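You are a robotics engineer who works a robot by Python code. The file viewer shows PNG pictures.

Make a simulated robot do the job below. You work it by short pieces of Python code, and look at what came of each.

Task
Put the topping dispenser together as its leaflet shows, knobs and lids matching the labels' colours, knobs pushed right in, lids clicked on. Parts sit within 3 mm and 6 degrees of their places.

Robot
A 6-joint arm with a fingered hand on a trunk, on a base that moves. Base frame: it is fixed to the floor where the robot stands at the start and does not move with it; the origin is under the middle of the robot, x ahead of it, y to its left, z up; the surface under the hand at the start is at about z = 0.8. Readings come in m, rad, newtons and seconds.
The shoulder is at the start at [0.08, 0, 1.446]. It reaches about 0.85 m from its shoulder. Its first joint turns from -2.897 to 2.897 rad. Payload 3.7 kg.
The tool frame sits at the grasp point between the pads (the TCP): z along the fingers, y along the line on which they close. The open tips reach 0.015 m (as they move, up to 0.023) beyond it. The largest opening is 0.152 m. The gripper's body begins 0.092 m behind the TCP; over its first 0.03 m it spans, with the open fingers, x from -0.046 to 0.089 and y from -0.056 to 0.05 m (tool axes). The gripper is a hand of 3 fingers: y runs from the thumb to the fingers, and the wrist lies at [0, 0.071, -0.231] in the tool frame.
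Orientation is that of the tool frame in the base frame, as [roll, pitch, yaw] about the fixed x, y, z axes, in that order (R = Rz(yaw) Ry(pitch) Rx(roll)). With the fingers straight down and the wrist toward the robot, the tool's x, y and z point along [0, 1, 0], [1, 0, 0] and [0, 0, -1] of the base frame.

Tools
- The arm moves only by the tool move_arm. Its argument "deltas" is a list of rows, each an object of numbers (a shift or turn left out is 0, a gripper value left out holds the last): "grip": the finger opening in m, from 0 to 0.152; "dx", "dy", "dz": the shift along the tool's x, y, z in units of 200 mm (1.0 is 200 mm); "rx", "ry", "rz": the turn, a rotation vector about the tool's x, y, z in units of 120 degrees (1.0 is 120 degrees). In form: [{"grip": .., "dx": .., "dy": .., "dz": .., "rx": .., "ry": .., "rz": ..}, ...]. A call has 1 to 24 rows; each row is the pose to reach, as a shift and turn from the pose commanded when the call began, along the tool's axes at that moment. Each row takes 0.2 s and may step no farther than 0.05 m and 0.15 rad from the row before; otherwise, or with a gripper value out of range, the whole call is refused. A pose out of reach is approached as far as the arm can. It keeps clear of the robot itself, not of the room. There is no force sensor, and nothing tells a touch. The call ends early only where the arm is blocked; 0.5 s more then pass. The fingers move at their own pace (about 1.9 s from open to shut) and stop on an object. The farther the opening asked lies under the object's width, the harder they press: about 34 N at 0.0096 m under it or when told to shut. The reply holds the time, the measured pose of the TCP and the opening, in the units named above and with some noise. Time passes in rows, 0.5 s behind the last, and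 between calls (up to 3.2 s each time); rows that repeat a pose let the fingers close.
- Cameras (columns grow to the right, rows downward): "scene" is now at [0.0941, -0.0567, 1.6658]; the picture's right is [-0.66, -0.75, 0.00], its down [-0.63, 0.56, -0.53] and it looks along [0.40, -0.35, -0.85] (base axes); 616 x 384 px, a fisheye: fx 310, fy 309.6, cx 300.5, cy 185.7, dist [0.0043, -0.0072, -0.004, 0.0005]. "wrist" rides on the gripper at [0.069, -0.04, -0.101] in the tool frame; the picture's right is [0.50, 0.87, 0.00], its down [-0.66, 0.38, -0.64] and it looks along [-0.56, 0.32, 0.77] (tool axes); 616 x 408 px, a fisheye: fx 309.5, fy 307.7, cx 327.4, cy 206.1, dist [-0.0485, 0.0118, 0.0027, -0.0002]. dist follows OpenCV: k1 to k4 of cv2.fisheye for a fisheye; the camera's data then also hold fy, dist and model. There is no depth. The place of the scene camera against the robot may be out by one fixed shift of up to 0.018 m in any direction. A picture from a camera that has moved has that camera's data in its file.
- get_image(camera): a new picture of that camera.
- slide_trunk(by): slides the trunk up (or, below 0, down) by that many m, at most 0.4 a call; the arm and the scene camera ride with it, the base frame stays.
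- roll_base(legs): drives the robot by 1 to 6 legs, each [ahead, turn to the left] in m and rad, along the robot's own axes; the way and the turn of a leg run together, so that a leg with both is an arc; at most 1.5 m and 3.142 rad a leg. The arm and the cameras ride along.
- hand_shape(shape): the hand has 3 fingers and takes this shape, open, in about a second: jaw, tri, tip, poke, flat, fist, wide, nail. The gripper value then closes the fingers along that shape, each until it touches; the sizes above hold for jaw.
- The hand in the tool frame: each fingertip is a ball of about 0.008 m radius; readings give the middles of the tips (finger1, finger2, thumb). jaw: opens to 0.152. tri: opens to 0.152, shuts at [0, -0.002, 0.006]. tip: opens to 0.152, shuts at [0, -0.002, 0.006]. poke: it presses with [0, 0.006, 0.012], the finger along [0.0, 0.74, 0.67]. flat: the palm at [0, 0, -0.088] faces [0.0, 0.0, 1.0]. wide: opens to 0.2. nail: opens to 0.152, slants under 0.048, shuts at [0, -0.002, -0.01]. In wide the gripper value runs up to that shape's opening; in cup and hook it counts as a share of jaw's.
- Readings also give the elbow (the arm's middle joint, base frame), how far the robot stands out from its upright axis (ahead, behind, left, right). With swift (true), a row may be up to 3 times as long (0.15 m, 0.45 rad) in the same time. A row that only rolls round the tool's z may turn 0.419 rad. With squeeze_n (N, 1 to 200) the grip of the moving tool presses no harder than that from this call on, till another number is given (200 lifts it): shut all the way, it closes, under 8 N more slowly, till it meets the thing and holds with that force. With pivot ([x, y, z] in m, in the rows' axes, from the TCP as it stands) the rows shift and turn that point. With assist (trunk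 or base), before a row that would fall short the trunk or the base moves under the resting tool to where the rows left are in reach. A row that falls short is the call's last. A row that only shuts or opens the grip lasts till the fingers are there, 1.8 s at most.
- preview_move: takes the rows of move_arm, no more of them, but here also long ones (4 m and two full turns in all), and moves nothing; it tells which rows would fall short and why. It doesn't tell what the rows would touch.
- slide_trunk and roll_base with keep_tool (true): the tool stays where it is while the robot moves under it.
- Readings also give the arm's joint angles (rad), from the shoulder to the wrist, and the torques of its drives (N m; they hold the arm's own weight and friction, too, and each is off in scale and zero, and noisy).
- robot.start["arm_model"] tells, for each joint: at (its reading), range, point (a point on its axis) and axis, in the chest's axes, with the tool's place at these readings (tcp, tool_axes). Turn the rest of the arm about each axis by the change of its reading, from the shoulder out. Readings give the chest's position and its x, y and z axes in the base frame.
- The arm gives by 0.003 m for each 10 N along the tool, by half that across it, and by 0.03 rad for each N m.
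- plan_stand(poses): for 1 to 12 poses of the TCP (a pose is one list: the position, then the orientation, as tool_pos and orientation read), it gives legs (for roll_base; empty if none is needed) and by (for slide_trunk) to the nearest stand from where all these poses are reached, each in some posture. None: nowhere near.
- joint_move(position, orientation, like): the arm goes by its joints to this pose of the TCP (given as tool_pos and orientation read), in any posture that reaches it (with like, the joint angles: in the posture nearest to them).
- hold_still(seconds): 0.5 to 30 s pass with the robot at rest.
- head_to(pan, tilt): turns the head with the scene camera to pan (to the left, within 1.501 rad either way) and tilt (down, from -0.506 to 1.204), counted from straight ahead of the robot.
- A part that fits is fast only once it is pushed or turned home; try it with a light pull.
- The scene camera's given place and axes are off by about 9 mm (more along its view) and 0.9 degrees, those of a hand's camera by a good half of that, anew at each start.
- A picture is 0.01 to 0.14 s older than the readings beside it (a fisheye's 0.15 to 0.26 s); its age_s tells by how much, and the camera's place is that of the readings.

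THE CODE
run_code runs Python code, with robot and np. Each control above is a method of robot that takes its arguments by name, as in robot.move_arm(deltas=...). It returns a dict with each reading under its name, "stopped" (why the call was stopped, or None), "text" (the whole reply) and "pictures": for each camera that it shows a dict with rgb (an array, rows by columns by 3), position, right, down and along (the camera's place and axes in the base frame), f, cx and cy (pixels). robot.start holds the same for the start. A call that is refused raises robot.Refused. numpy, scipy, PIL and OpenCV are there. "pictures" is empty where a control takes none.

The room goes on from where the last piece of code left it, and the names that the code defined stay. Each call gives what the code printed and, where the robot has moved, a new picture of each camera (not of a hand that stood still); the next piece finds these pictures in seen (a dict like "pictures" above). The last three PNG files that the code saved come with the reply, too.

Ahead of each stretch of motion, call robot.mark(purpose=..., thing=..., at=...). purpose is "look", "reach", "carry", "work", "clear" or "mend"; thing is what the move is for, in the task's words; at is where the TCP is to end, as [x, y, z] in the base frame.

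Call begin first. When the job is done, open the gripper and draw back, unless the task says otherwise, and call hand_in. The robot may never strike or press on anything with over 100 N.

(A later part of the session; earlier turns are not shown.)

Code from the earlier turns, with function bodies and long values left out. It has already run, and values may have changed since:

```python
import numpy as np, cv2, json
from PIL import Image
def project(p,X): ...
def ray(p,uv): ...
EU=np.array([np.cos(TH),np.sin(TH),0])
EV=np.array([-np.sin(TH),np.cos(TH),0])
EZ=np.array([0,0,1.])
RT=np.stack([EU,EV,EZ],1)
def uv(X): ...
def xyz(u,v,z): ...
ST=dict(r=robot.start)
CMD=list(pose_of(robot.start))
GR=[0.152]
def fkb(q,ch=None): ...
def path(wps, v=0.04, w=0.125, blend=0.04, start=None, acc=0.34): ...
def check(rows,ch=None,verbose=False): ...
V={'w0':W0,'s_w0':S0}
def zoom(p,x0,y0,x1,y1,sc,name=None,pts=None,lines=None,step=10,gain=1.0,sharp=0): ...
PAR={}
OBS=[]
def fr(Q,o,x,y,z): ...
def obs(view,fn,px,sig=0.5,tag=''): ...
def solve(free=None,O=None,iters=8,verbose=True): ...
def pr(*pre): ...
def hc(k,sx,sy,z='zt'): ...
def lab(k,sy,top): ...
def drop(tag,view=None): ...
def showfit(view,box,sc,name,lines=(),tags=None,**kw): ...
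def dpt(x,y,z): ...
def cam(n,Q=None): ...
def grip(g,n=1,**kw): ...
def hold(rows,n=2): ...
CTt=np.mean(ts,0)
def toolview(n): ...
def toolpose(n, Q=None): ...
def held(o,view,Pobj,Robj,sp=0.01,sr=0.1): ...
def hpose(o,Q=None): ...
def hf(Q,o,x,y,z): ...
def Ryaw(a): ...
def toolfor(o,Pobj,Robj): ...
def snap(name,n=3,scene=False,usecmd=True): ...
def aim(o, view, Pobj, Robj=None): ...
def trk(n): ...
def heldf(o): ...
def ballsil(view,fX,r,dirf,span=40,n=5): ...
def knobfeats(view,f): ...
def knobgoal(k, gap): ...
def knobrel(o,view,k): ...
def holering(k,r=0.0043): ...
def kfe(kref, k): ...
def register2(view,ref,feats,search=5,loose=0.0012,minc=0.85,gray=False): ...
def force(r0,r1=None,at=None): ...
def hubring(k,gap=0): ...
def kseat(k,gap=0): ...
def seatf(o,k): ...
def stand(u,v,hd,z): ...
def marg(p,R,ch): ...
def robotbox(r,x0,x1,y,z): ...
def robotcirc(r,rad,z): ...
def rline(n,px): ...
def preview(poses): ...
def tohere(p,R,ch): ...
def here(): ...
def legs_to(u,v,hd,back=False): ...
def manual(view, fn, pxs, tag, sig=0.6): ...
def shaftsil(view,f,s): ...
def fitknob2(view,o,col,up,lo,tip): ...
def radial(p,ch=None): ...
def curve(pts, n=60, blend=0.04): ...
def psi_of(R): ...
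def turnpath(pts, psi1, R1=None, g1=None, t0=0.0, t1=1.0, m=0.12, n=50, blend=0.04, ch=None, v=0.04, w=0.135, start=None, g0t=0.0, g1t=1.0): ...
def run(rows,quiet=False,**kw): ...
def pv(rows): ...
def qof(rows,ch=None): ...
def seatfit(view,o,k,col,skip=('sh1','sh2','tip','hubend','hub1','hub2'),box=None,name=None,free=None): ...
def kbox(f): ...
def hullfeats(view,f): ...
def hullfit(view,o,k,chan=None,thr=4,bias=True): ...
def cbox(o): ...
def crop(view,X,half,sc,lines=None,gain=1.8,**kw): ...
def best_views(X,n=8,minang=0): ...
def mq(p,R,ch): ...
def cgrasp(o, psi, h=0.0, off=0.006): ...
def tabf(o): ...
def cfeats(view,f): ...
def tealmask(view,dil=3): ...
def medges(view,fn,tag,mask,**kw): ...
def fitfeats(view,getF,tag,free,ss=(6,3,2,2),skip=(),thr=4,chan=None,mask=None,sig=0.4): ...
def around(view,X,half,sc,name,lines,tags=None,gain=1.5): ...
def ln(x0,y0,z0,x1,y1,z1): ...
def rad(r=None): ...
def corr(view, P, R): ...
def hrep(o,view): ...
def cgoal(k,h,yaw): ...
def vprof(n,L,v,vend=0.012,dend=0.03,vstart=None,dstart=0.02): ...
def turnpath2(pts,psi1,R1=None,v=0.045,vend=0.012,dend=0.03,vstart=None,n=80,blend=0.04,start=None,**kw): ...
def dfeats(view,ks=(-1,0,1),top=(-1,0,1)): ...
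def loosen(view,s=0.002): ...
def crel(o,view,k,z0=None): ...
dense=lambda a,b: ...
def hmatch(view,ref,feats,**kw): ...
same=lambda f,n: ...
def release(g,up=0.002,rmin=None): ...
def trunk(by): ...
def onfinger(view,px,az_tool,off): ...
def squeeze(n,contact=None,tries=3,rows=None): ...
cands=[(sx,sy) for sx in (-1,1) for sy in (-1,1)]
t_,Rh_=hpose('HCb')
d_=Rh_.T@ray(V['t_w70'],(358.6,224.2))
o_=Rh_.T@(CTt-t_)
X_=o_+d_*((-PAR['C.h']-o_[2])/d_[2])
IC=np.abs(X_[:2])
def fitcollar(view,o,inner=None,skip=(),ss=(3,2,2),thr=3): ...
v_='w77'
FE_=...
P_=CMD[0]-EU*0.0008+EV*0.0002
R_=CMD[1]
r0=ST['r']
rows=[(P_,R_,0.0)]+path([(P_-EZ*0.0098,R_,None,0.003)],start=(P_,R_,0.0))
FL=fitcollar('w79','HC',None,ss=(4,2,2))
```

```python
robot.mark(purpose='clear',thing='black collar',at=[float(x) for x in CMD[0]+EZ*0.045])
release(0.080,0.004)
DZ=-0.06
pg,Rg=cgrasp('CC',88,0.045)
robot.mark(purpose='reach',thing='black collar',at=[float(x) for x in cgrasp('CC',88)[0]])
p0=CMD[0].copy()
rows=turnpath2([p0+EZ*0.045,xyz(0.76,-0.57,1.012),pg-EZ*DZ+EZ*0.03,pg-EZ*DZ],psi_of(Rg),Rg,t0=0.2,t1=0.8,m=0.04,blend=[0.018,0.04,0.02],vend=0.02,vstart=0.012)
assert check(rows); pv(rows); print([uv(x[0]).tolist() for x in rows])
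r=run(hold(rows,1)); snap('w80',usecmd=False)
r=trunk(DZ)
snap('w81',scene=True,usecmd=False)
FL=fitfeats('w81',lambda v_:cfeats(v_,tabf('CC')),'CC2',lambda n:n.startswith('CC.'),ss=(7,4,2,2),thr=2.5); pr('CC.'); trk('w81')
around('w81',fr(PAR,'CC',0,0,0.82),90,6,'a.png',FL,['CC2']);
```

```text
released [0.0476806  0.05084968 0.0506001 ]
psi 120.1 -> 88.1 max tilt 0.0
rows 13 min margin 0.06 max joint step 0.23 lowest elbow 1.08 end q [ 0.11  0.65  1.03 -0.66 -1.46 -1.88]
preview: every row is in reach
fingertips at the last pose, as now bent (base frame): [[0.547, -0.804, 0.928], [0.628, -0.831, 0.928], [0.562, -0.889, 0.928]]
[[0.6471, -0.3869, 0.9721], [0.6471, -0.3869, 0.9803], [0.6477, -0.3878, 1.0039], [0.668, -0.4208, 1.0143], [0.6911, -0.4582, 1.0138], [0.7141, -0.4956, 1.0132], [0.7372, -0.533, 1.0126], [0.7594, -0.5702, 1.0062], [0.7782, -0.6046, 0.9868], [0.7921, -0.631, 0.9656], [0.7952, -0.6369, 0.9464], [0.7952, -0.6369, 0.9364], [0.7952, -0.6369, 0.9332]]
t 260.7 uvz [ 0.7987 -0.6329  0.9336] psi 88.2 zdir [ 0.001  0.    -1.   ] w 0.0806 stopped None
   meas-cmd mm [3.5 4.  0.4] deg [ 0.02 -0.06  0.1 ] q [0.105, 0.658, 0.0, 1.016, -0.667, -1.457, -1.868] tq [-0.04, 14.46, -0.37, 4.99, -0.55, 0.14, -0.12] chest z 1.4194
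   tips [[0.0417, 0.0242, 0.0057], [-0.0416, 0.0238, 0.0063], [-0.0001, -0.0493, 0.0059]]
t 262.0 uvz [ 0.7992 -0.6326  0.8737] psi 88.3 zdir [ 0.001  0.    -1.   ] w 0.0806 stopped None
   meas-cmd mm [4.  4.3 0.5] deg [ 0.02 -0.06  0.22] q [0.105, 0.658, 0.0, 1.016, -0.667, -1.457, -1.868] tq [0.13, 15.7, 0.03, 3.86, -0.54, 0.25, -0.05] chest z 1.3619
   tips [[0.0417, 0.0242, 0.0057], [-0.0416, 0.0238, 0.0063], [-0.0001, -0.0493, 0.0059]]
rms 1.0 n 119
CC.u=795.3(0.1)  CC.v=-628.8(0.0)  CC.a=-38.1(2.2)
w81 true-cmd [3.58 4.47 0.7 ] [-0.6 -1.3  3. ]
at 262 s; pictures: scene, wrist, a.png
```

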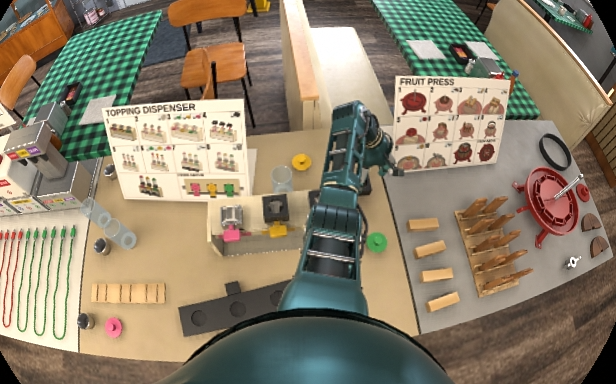

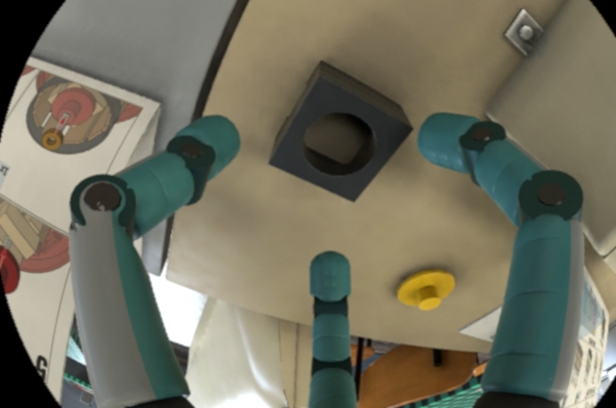

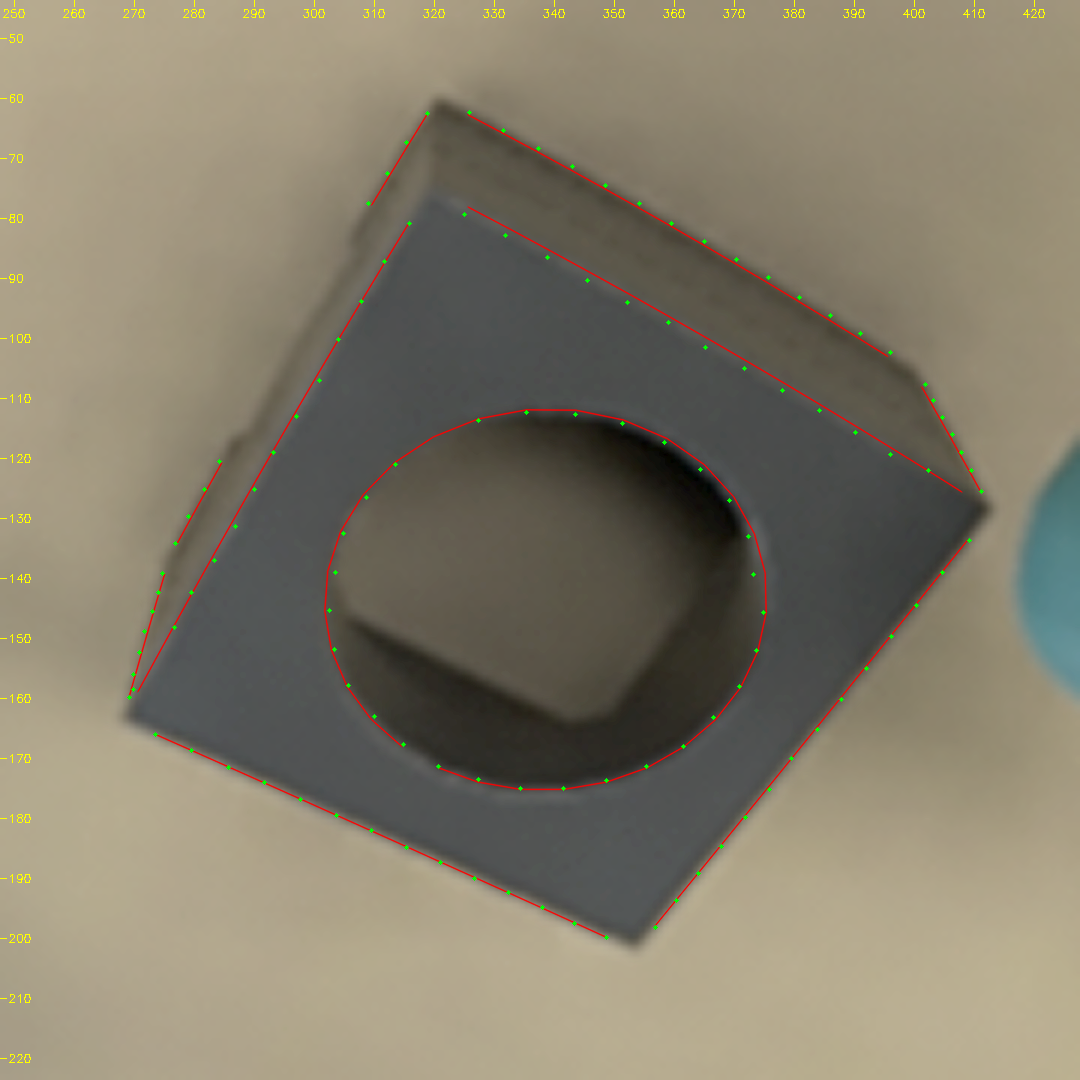

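```python
def armclear(rows,tops,ch=None,rarm=0.05):
    # least distance from the arm's centre line (less its radius) to upright cylinders (xyz of top, radius)
    worst=(9,None)
    for (p,R,g),q in zip(rows,qof(rows,ch)):
        J=fkb(q,ch)[2]; pts=np.vstack([np.linspace(J[1],J[2],8),np.linspace(J[2],J[4],12),np.linspace(J[4],p+R@np.array([0,0,-0.11]),4)])
        for X,r_ in tops:
            d=np.hypot(np.maximum(np.linalg.norm((pts-X)[:,:2],axis=1)-r_,0),np.maximum(pts[:,2]-X[2],0)).min()-rarm
            if d<worst[0]: worst=(round(float(d),3),uv(p),uv(X))
    return worst
TOPS=[(dpt(0,k_*0.105,0.976),0.04) for k_ in (-1,0,1)]
pg,Rg=cgrasp('CC',88,0.001); pc,Rc=corr('w81',pg,Rg)
rows=path([(pc+EZ*0.022,Rc,None,0.014),(pc,Rc,0.078,0.010)],blend=0.008); assert check(rows); print(armclear(rows,TOPS))
assert armclear(rows,TOPS)[0]>0.02
r=run(rows+[(pc,Rc,0.076),(pc,Rc,0.032)],squeeze_n=16); print(rad())
for i in range(3):
    if rad()[:2].max()<0.0405: break
    r=grip(0.032,2,quiet=True); print(rad())
snap('w82',usecmd=False)
held('HC','w82',fr(PAR,'CC',0,0,PAR['zT']+PAR['C.h']+0.001),Ryaw(PAR['CC.a']))
FL=fitcollar('w82','HC',ss=(7,4,2,2)); around('t_w82',hf(PAR,'HC',0.,0.,-0.01),120,4,'a.png',FL,['HC']);
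```

```text
rows 7 min margin 0.56 max joint step 0.05 lowest elbow 1.11 end q [ 0.12  0.67  0.82 -0.69 -1.31 -1.76]
(0.054, array([ 0.7915, -0.6392,  0.8285]), array([ 0.6813, -0.4893,  0.976 ]))
t 265.2 uvz [ 0.795  -0.6365  0.8281] psi 87.8 zdir [ 0.003 -0.002 -1.   ] w 0.0532 stopped None
   meas-cmd mm [ 3.5  2.7 -0.4] deg [-0.13 -0.24  0.12] q [0.11, 0.677, 0.0, 0.803, -0.688, -1.309, -1.744] tq [0.07, 15.42, -0.4, 4.28, -0.58, 0.1, -0.04] chest z 1.3619
   tips [[0.0332, 0.0193, 0.006], [-0.0323, 0.0192, 0.0056], [-0.0001, -0.0269, 0.0042]]
[0.03840221 0.03757566 0.02690019]
rms 0.75 n 82
HC tool t [-0.3  5.1 -5.7] r [-1.4  0.1 -0.4] sd [0.1 0.1 0.1 3.3 2.6 2.4] at [ 0.7961 -0.6308  0.8343] up [0.2 1.4] yaw -2.6
at 265 s; pictures: scene, wrist, a.png
```

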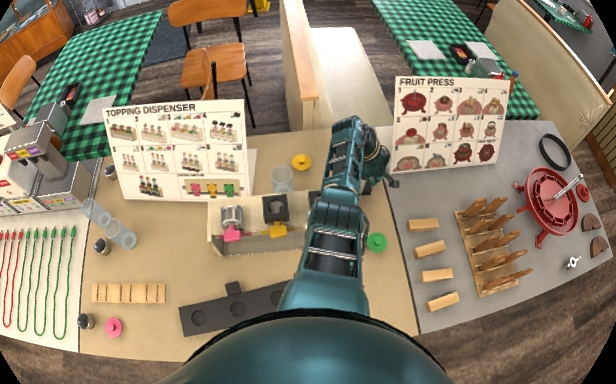

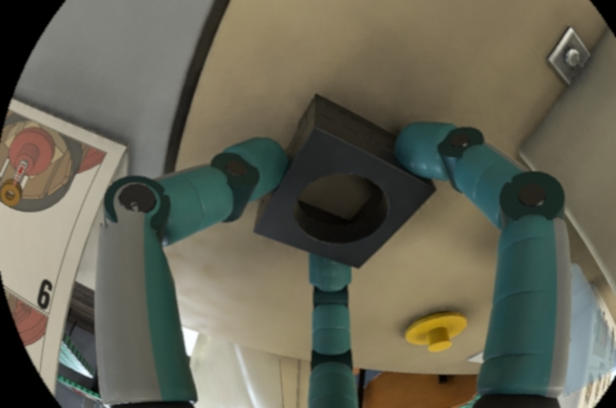

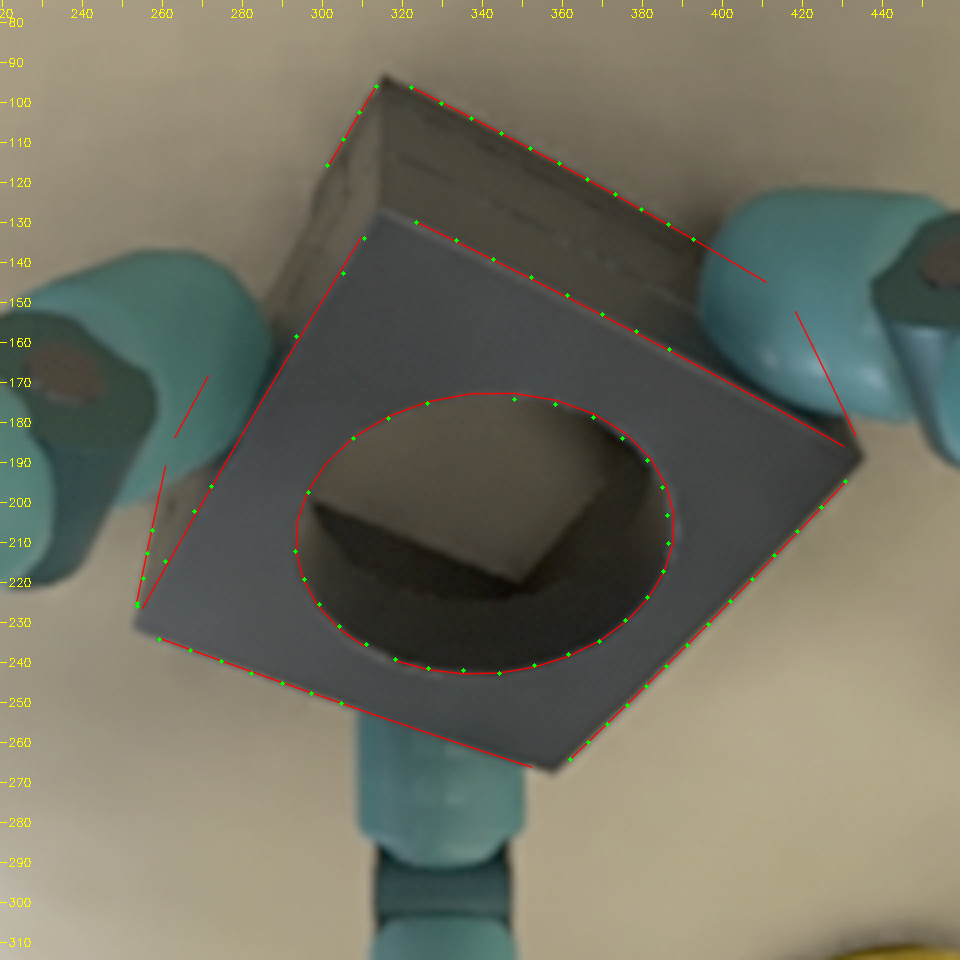

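```python
CMD[0]=CMD[0]+RT@np.array([0.0025,0.002,0.0])
tgt,Rk=toolfor('HC',*cgoal(1,0.012,90)); print(uv(tgt),psi_of(Rk))
robot.mark(purpose='carry',thing='black collar',at=[float(x) for x in tgt-EZ*0.012])
p0=CMD[0].copy()
rows=turnpath2([p0+EZ*0.08,xyz(0.785,-0.52,0.985),xyz(0.775,-0.33,1.005),tgt+EZ*0.026+EU*0.003,tgt],psi_of(Rk)%360,Rk,t0=0.1,t1=0.94,m=0.03,blend=[0.04,0.05,0.05,0.014],vstart=0.02)
assert check(rows); pv(rows); print(armclear(rows,TOPS))
for p_,R_,g_ in rows: print(uv(p_),round(psi_of(R_)),np.round(RT.T@R_[:,2],2))
```

```text
[ 0.6879 -0.2796  0.9822] 179.86829671136712
psi 87.6 -> 179.9 max tilt 0.0
rows 19 min margin 0.10 max joint step 0.20 lowest elbow 1.04 end q [-0.61  0.25  2.17 -0.24 -1.78 -2.88]
preview: every row is in reach
fingertips at the last pose, as now bent (base frame): [[0.548, -0.494, 0.977], [0.567, -0.43, 0.977], [0.601, -0.475, 0.978]]
(0.057, array([ 0.794 , -0.6372,  0.832 ]), array([ 0.6813, -0.4893,  0.976 ]))
[ 0.794  -0.6372  0.832 ] 88 [-0.  0. -1.]
[ 0.794  -0.6372  0.8446] 88 [-0.  0. -1.]
[ 0.794  -0.6371  0.8756] 88 [-0.  0. -1.]
[ 0.7931 -0.6248  0.911 ] 95 [-0.  0. -1.]
[ 0.791  -0.5982  0.9339] 102 [-0.01  0.   -1.  ]
[ 0.7887 -0.5686  0.9533] 110 [-0.01  0.   -1.  ]
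[ 0.7865 -0.5381  0.9711] 117 [-0.01  0.   -1.  ]
[ 0.7843 -0.5051  0.9835] 125 [-0.01  0.   -1.  ]
[ 0.7824 -0.4704  0.9902] 132 [-0.01  0.   -1.  ]
[ 0.7805 -0.4352  0.9939] 140 [-0.01  0.   -1.  ]
[ 0.7787 -0.4     0.9976] 148 [-0.02  0.   -1.  ]
[ 0.7758 -0.3649  1.0013] 155 [-0.02  0.   -1.  ]
[ 0.7633 -0.3322  1.0045] 163 [-0.02  0.   -1.  ]
[ 0.7379 -0.3079  1.0064] 170 [-0.02  0.   -1.  ]
[ 0.7086 -0.2902  1.0075] 177 [-0.02  0.   -1.  ]
[ 0.6907 -0.28    1.0012] 180 [-0.02  0.   -1.  ]
[ 0.6887 -0.2796  0.9899] 180 [-0.02  0.   -1.  ]
[ 0.6881 -0.2796  0.9841] 180 [-0.02  0.   -1.  ]
[ 0.6879 -0.2796  0.9822] 180 [-0.02  0.   -1.  ]
at 265 s; pictures: scene, wrist
```

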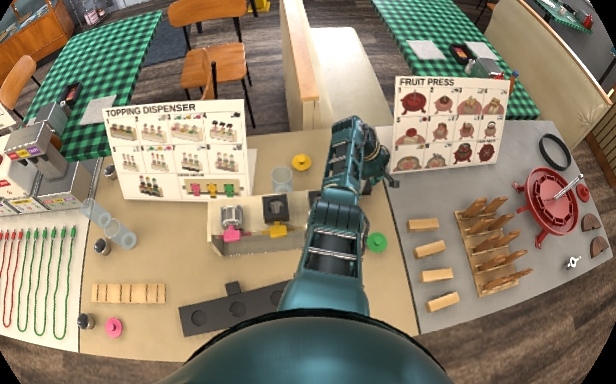

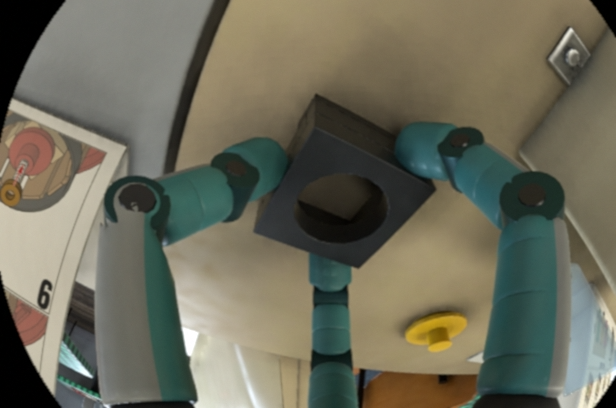

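```python
r=run(hold(rows,3)); snap('w83',usecmd=False); print(rad())
FL=fitcollar('w83','HC',ss=(4,2,2)); crel('HC','w83',1)
showfit('w83',(230,20,480,300),4,'a.png',list(dfeats('w83').values()),sharp=0.4,gain=1.2)
around('t_w83',hf(PAR,'HC',0.,0.,-0.01),110,4,'b.png',FL,['HC']);
```

```text
t 270.1 uvz [ 0.6883 -0.2786  0.9835] psi -179.7 zdir [-0.026  0.005 -1.   ] w 0.0532 stopped None
   meas-cmd mm [0.4 1.1 1.3] deg [0.03 0.04 0.44] q [-0.609, 0.258, 0.0, 2.171, -0.234, -1.784, -2.887] tq [0.54, 9.49, -0.47, 4.1, -0.23, 0.55, -0.09] chest z 1.3619
   tips [[0.0332, 0.0193, 0.006], [-0.0323, 0.0192, 0.0056], [-0.0001, -0.0269, 0.0042]]
[0.03840221 0.03757566 0.02690019]
rms 0.76 n 87
HC tool t [-0.4  5.3 -5.7] r [-1.1  0.3 -0. ] sd [0.1 0.1 0.1 3.3 2.6 2.3] at [ 0.6836 -0.2771  0.9896] up [0.3 0.1] yaw 90.3
collar bottom from seat mm [ 0.52  2.16 13.61] up [0.3 0.1] yaw 90.7
at 270 s; pictures: scene, wrist, a.png, b.png
```

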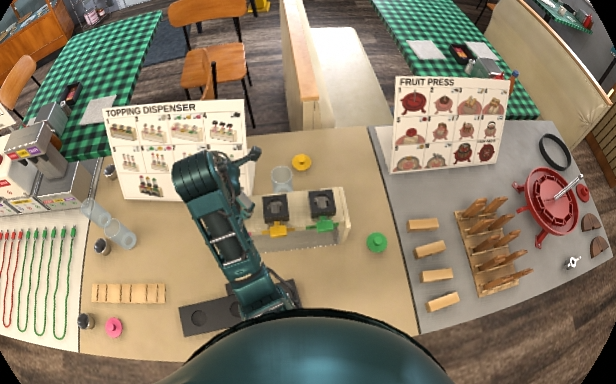

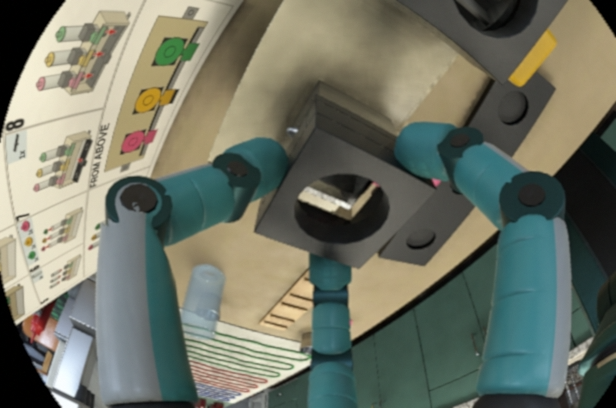

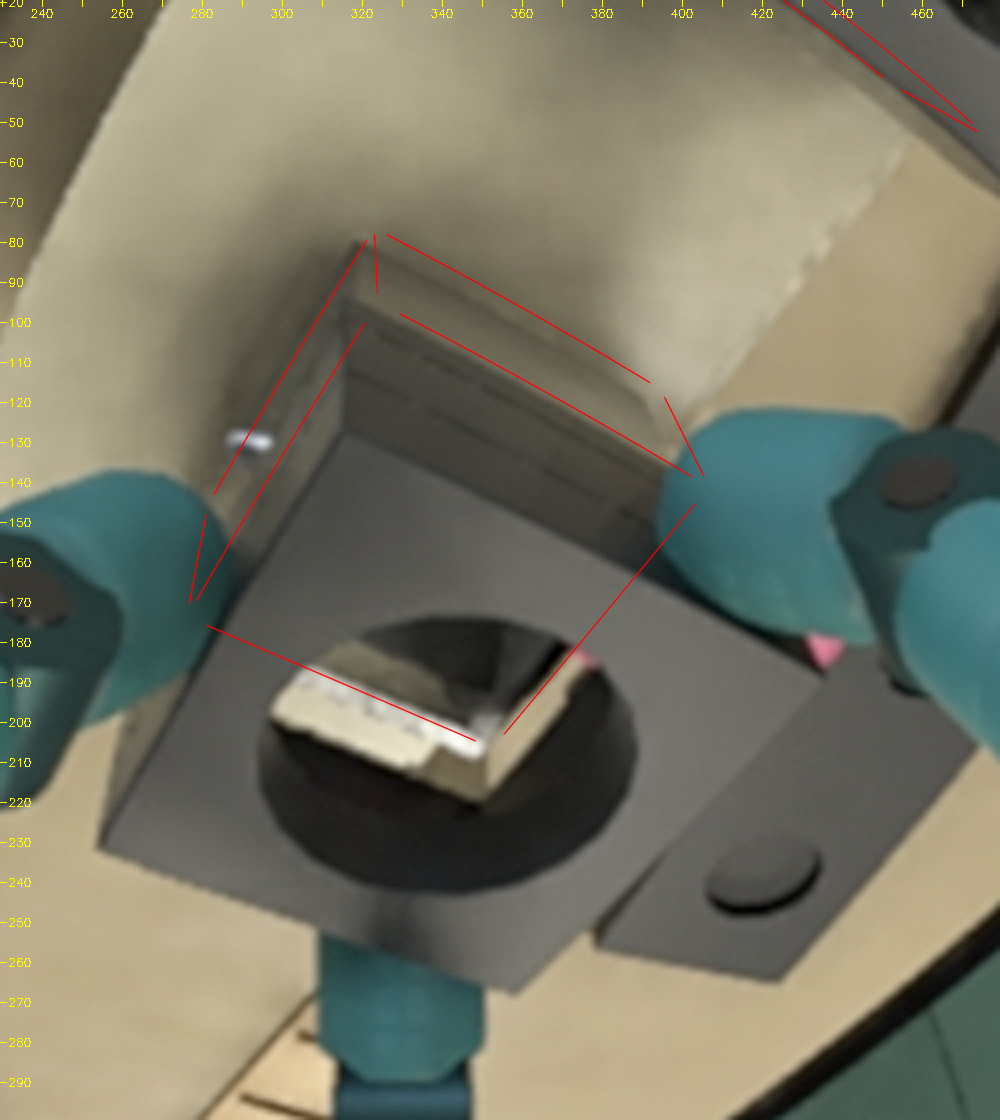

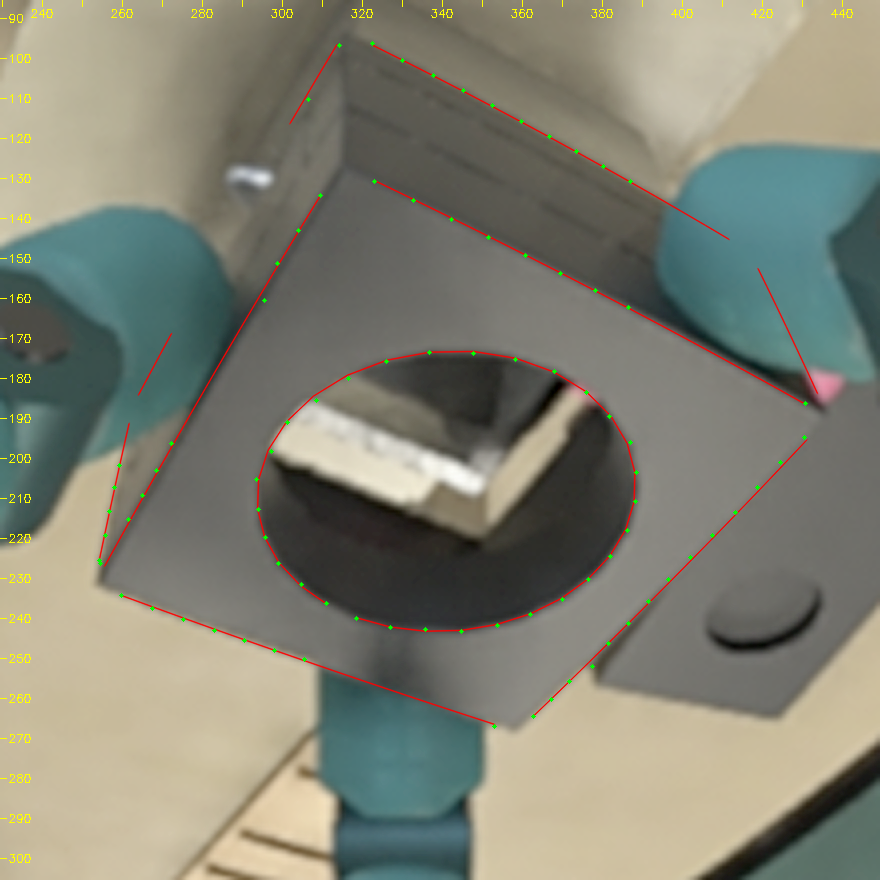

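```python
im1=zoom(V['w83'],290,170,390,230,12,None,sharp=0.4,gain=1.1); im2=zoom(V['w83'],305,70,405,135,12,None,sharp=0.4,gain=1.5)
Image.fromarray(np.vstack([im1,im2])).save('a.png')
```

```text
at 270 s; pictures: a.png
```

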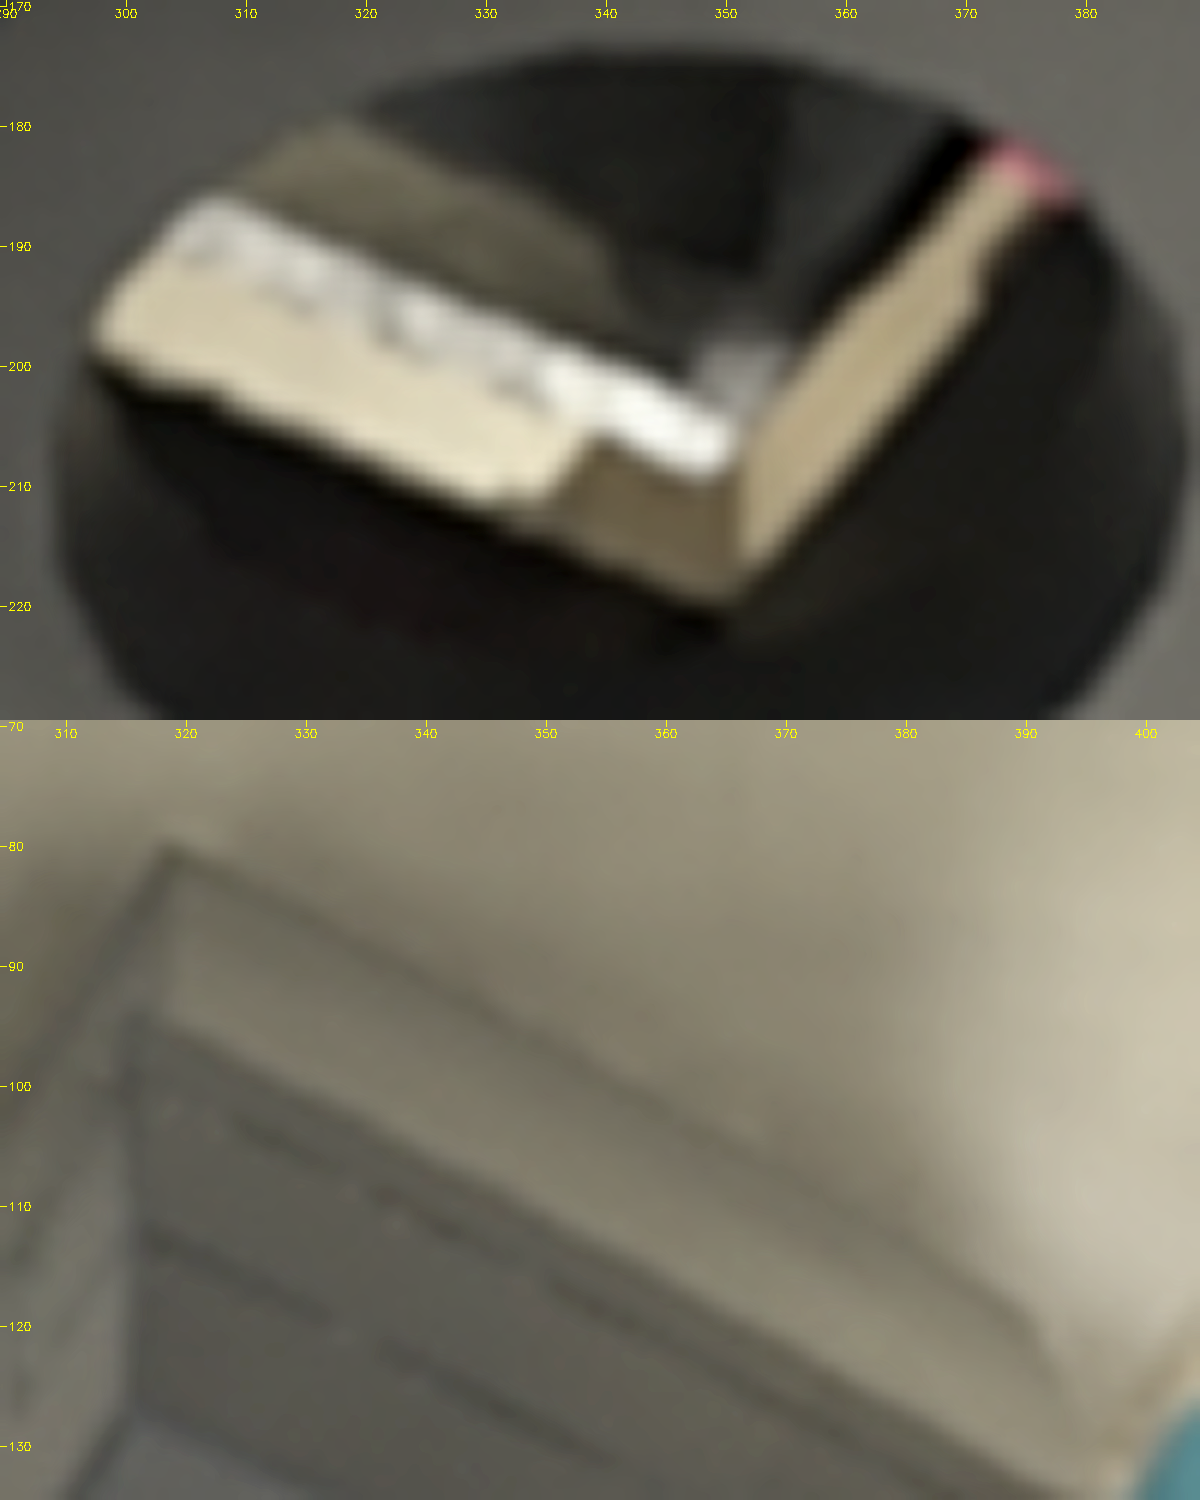

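```python
v_='w83'; loosen(v_,0.003); drop('Dm',v_)
obs(v_,hc(1,-1,1),(348.3,209.7),0.5,'Dm'); obs(v_,hc(1,1,-1,'zd'),(318.7,79.7),0.6,'Dm'); obs(v_,hc(1,-1,-1,'zd'),(390.3,119),0.8,'Dm')
manual(v_,dense(hc(1,-1,1),hc(1,1,1)),[(305,192.3),(325,199.8),(343,207.8)],'Dm',0.6); manual(v_,dense(hc(1,-1,-1),hc(1,-1,1)),[(353,204),(362,193.8),(368,186)],'Dm',0.6)
solve(lambda n:n.startswith(v_+'.'),[o for o in OBS if o['view']==v_]); pr(v_+'.'); crel('HC',v_,1)
P_,R_=aim('HC','w83',*cgoal(1,0.008,90)); print((P_-CMD[0])@RT*1000)
r0=ST['r']; r=run(hold(path([(P_,R_,None,0.004)]),3)); force(r0); snap('w84',usecmd=False)
FE_=[same(hc(1,1,-1,'zd'),EZ),same(lambda Q:fr(Q,'D',-0.027,0.028,0.976),EZ),same(lambda Q:fr(Q,'D',-0.060,0.017,0.945),EZ),same(lambda Q:fr(Q,'D',0.029,0.105,0.943),EZ),same(lambda Q:fr(Q,'D',-0.0336,0.05,0.9229),EZ),same(lambda Q:fr(Q,'D',0.,0.0188,0.976),EZ)]
register2('w84','w83',FE_,loose=0.003,minc=0.8,search=7)
FL=fitcollar('w84','HC',None,ss=(2,2)); crel('HC','w84',1)
showfit('w84',(270,50,430,260),6,'a.png',list(dfeats('w84').values()),sharp=0.4,gain=1.2);
```

```text
rms 0.49 n 12
w83.t0=-2.1(0.2)  w83.r0=0.0(1.5)  w83.t1=-1.9(0.4)  w83.r1=0.1(1.5)  w83.t2=-1.2(0.6)  w83.r2=-0.0(1.4)
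collar bottom from seat mm [-0.9  -0.25 12.42] up [0.3 0.1] yaw 90.7
[ 0.7589864   0.129619   -4.39117469]
t 272.0 uvz [ 0.6886 -0.2793  0.9777] psi 179.3 zdir [-0.016  0.006 -1.   ] w 0.0527 stopped None
   meas-cmd mm [ 0.   0.2 -0.1] deg [-0.02 -0.22  0.11] q [-0.618, 0.243, 0.0, 2.166, -0.251, -1.759, -2.868] tq [0.18, 9.51, -0.29, 4.06, -0.19, 0.56, -0.11] chest z 1.3619
   tips [[0.0332, 0.0193, 0.006], [-0.0323, 0.0192, 0.0056], [-0.0002, -0.0279, 0.004]]
force by the hand (u,v,z) N [-0.1  0.1  0. ]
rms 0.76 n 10
w84.t0=-2.1(0.2)  w84.r0=-0.6(1.4)  w84.t1=-1.1(0.1)  w84.r1=-0.5(1.4)  w84.t2=-0.9(0.3)  w84.r2=-0.5(1.3)
rms 0.55 n 81
HC tool t [-0.4  5.1 -6. ] r [-0.7  0.5  0.1] sd [0.1 0.1 0.1 3.6 2.6 2.4] at [ 0.6817 -0.2795  0.9833] up [0.2 0.3] yaw 89.3
collar bottom from seat mm [-1.26 -0.36  7.33] up [0.2 0.3] yaw 89.8
at 272 s; pictures: scene, wrist, a.png
```

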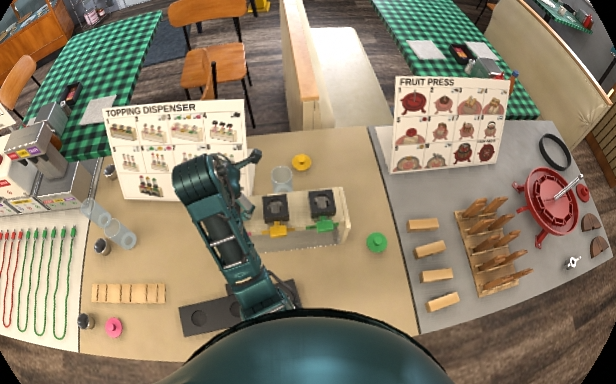

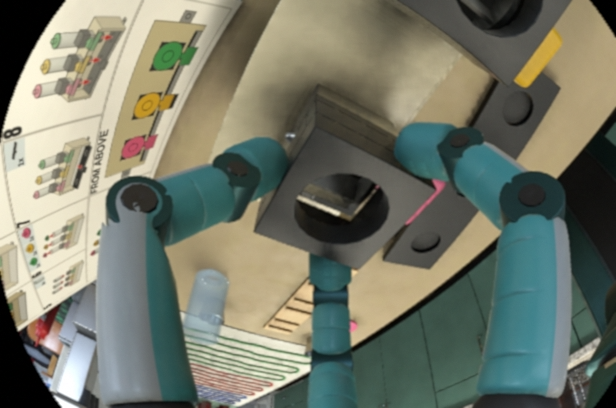

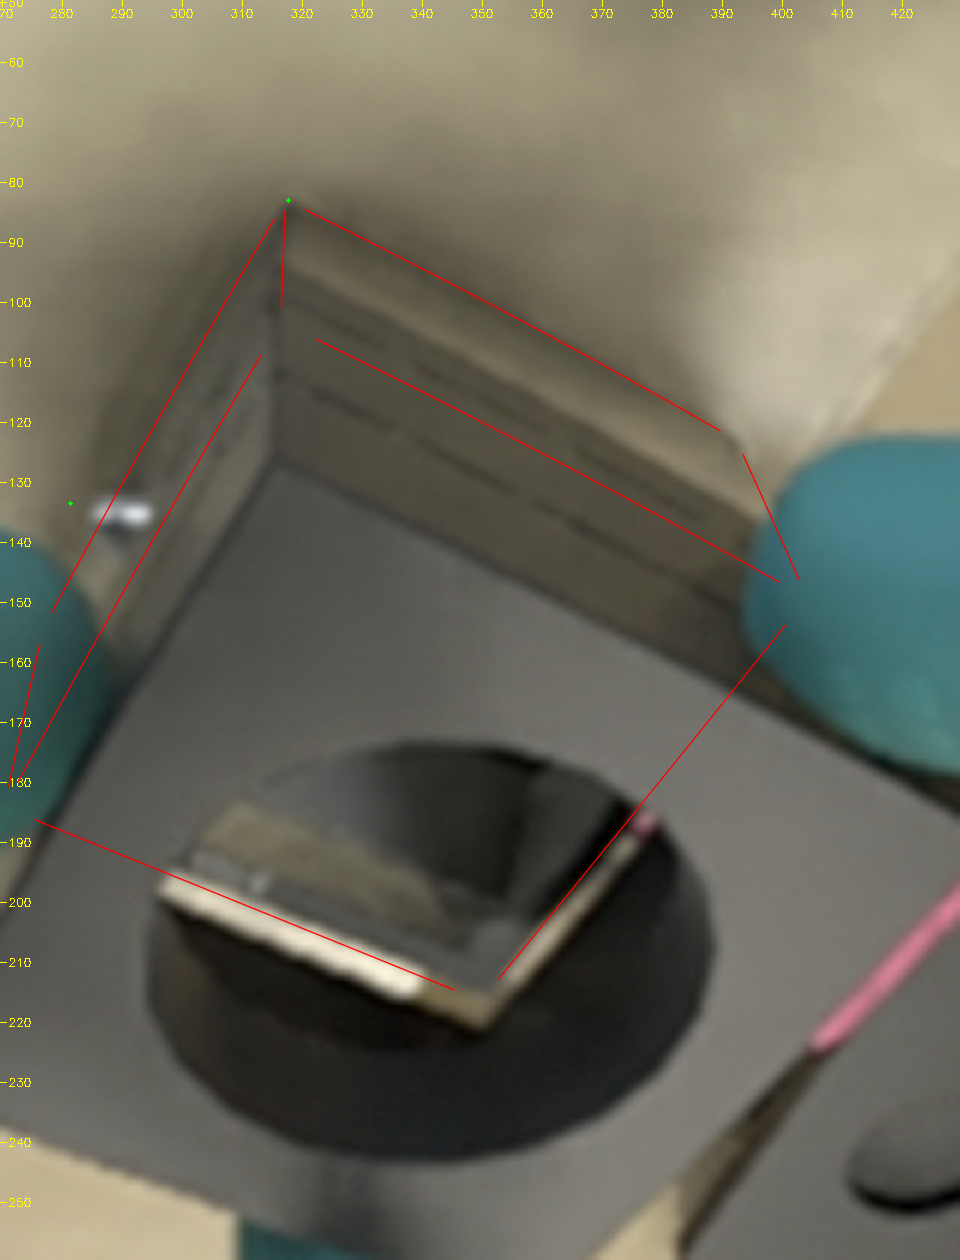

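```python
robot.mark(purpose='work',thing='black collar',at=[float(x) for x in CMD[0]-EZ*0.01])
P_=CMD[0]+EU*0.0010; R_=CMD[1]
r0=ST['r']; rows=[(P_,R_,GR[0])]+path([(P_-EZ*0.0105,R_,None,0.003)],start=(P_,R_,GR[0]))
r=run(hold(rows,2)); force(r0); snap('w85',usecmd=False)
register2('w85','w84',FE_,loose=0.003,minc=0.8,search=7)
FL=fitcollar('w85','HC',None,ss=(4,2,2)); crel('HC','w85',1)
showfit('w85',(270,50,430,260),5,'a.png',list(dfeats('w85').values()),sharp=0.4,gain=1.2);
```

```text
t 274.5 uvz [ 0.6893 -0.2791  0.9693] psi 179.3 zdir [-0.014  0.006 -1.   ] w 0.0524 stopped None
   meas-cmd mm [-0.3  0.4  2. ] deg [-0.02 -0.34  0.17] q [-0.616, 0.229, 0.0, 2.149, -0.25, -1.724, -2.859] tq [0.71, 7.65, -0.38, 3.17, -0.3, 0.38, -0.12] chest z 1.3611
   tips [[0.0332, 0.0193, 0.006], [-0.0323, 0.0192, 0.0056], [0.0, -0.0275, 0.0043]]
force by the hand (u,v,z) N [ 0.6 -0.6 -4.1]
rms 1.65 n 8
  off w85 Dm [ 1.9 -0.6]
w85.t0=-1.7(0.2)  w85.r0=-0.4(1.4)  w85.t1=-0.7(0.1)  w85.r1=-0.6(1.4)  w85.t2=-0.2(0.4)  w85.r2=0.2(1.3)
rms 0.71 n 83
HC tool t [-0.5  5.1 -6.5] r [-0.9  0.6  0.3] sd [0.1 0.1 0.1 3.3 2.6 2.2] at [ 0.6828 -0.2789  0.9761] up [-0.2  0.4] yaw 89.6
collar bottom from seat mm [-0.01  0.24  0.08] up [-0.2  0.4] yaw 90.1
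at 274 s; pictures: scene, wrist, a.png
```

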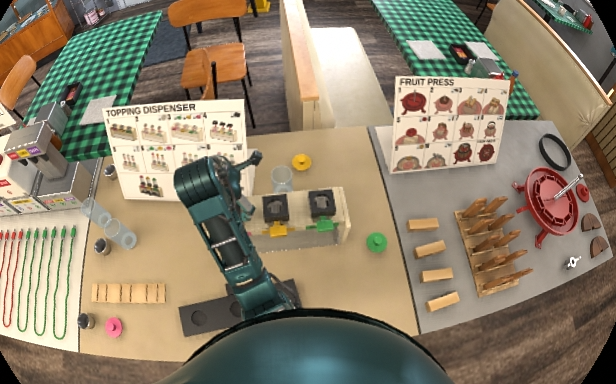

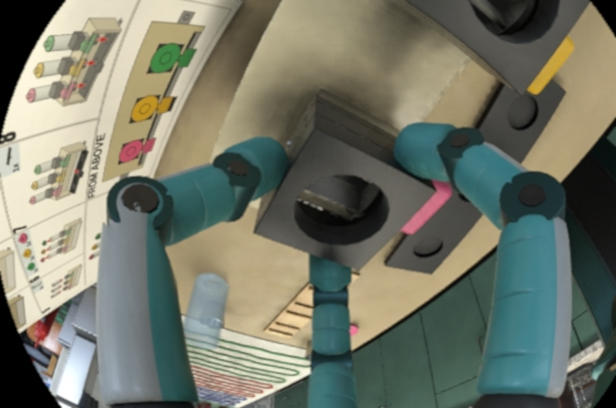

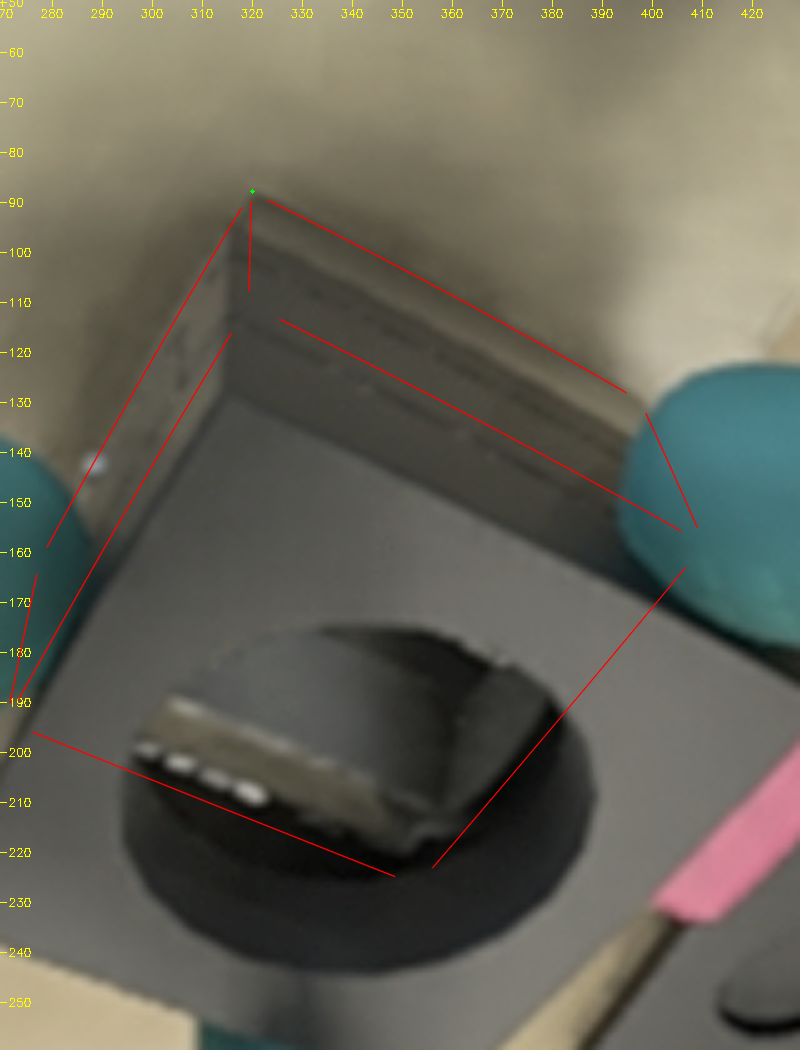

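```python
print(best_views(xyz(0.83,-0.42,0.85),14)); print(best_views(xyz(0.90,-0.4725,0.81),14))
ims=[crop(v_,xyz(0.83,-0.42,0.85),90,4,gain=1.0) for v_ in ('w50','w51')]+[crop(v_,xyz(0.90,-0.4725,0.81),45,8,gain=1.0) for v_ in ('w51','w82')]
Image.fromarray(np.vstack([np.hstack(ims[:2]),np.hstack(ims[2:])])).save('a.png')
ims=[crop(v_,xyz(0.70,0.066,0.85),60,6,gain=1.0) for v_ in ('w74','w75','w5','w0')]
Image.fromarray(np.vstack([np.hstack(ims[:2]),np.hstack(ims[2:])])).save('b.png')
```

```text
[(0.23, 'w49', [534.0, 335.0], -81, 16), (0.23, 'w50', [534.0, 335.0], -81, 16), (0.231, 'w44', [531.0, 335.0], -81, 16), (0.231, 'w45', [531.0, 335.0], -81, 16), (0.231, 'w48', [534.0, 334.0], -81, 16), (0.238, 'w47', [524.0, 312.0], -81, 21), (0.244, 'w51', [518.0, 289.0], -81, 25), (0.246, 'w42', [520.0, 293.0], -82, 24), (0.246, 'w43', [520.0, 294.0], -82, 24), (0.284, 'w82', [538.0, 334.0], -112, 15), (0.295, 'w81', [521.0, 291.0], -112, 24), (0.298, 'w16', [102.0, 173.0], 164, 41), (0.301, 'w20', [204.0, 205.0], -169, 44), (0.306, 'w15', [103.0, 166.0], 164, 43)]
[(0.199, 'w48', [413.0, 293.0], -102, 31), (0.199, 'w49', [413.0, 293.0], -102, 31), (0.199, 'w50', [413.0, 294.0], -102, 31), (0.2, 'w44', [410.0, 294.0], -102, 31), (0.2, 'w45', [410.0, 294.0], -102, 31), (0.211, 'w47', [407.0, 270.0], -102, 36), (0.221, 'w51', [404.0, 247.0], -102, 40), (0.223, 'w42', [407.0, 254.0], -102, 39), (0.223, 'w43', [407.0, 254.0], -102, 39), (0.289, 'w82', [436.0, 329.0], -131, 24), (0.306, 'w81', [425.0, 288.0], -131, 32), (0.338, 'w46', [375.0, 145.0], -102, 60), (0.341, 'w80', [414.0, 243.0], -131, 40), (0.376, 'w20', [151.0, 211.0], 178, 41)]
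at 274 s; pictures: a.png, b.png
```

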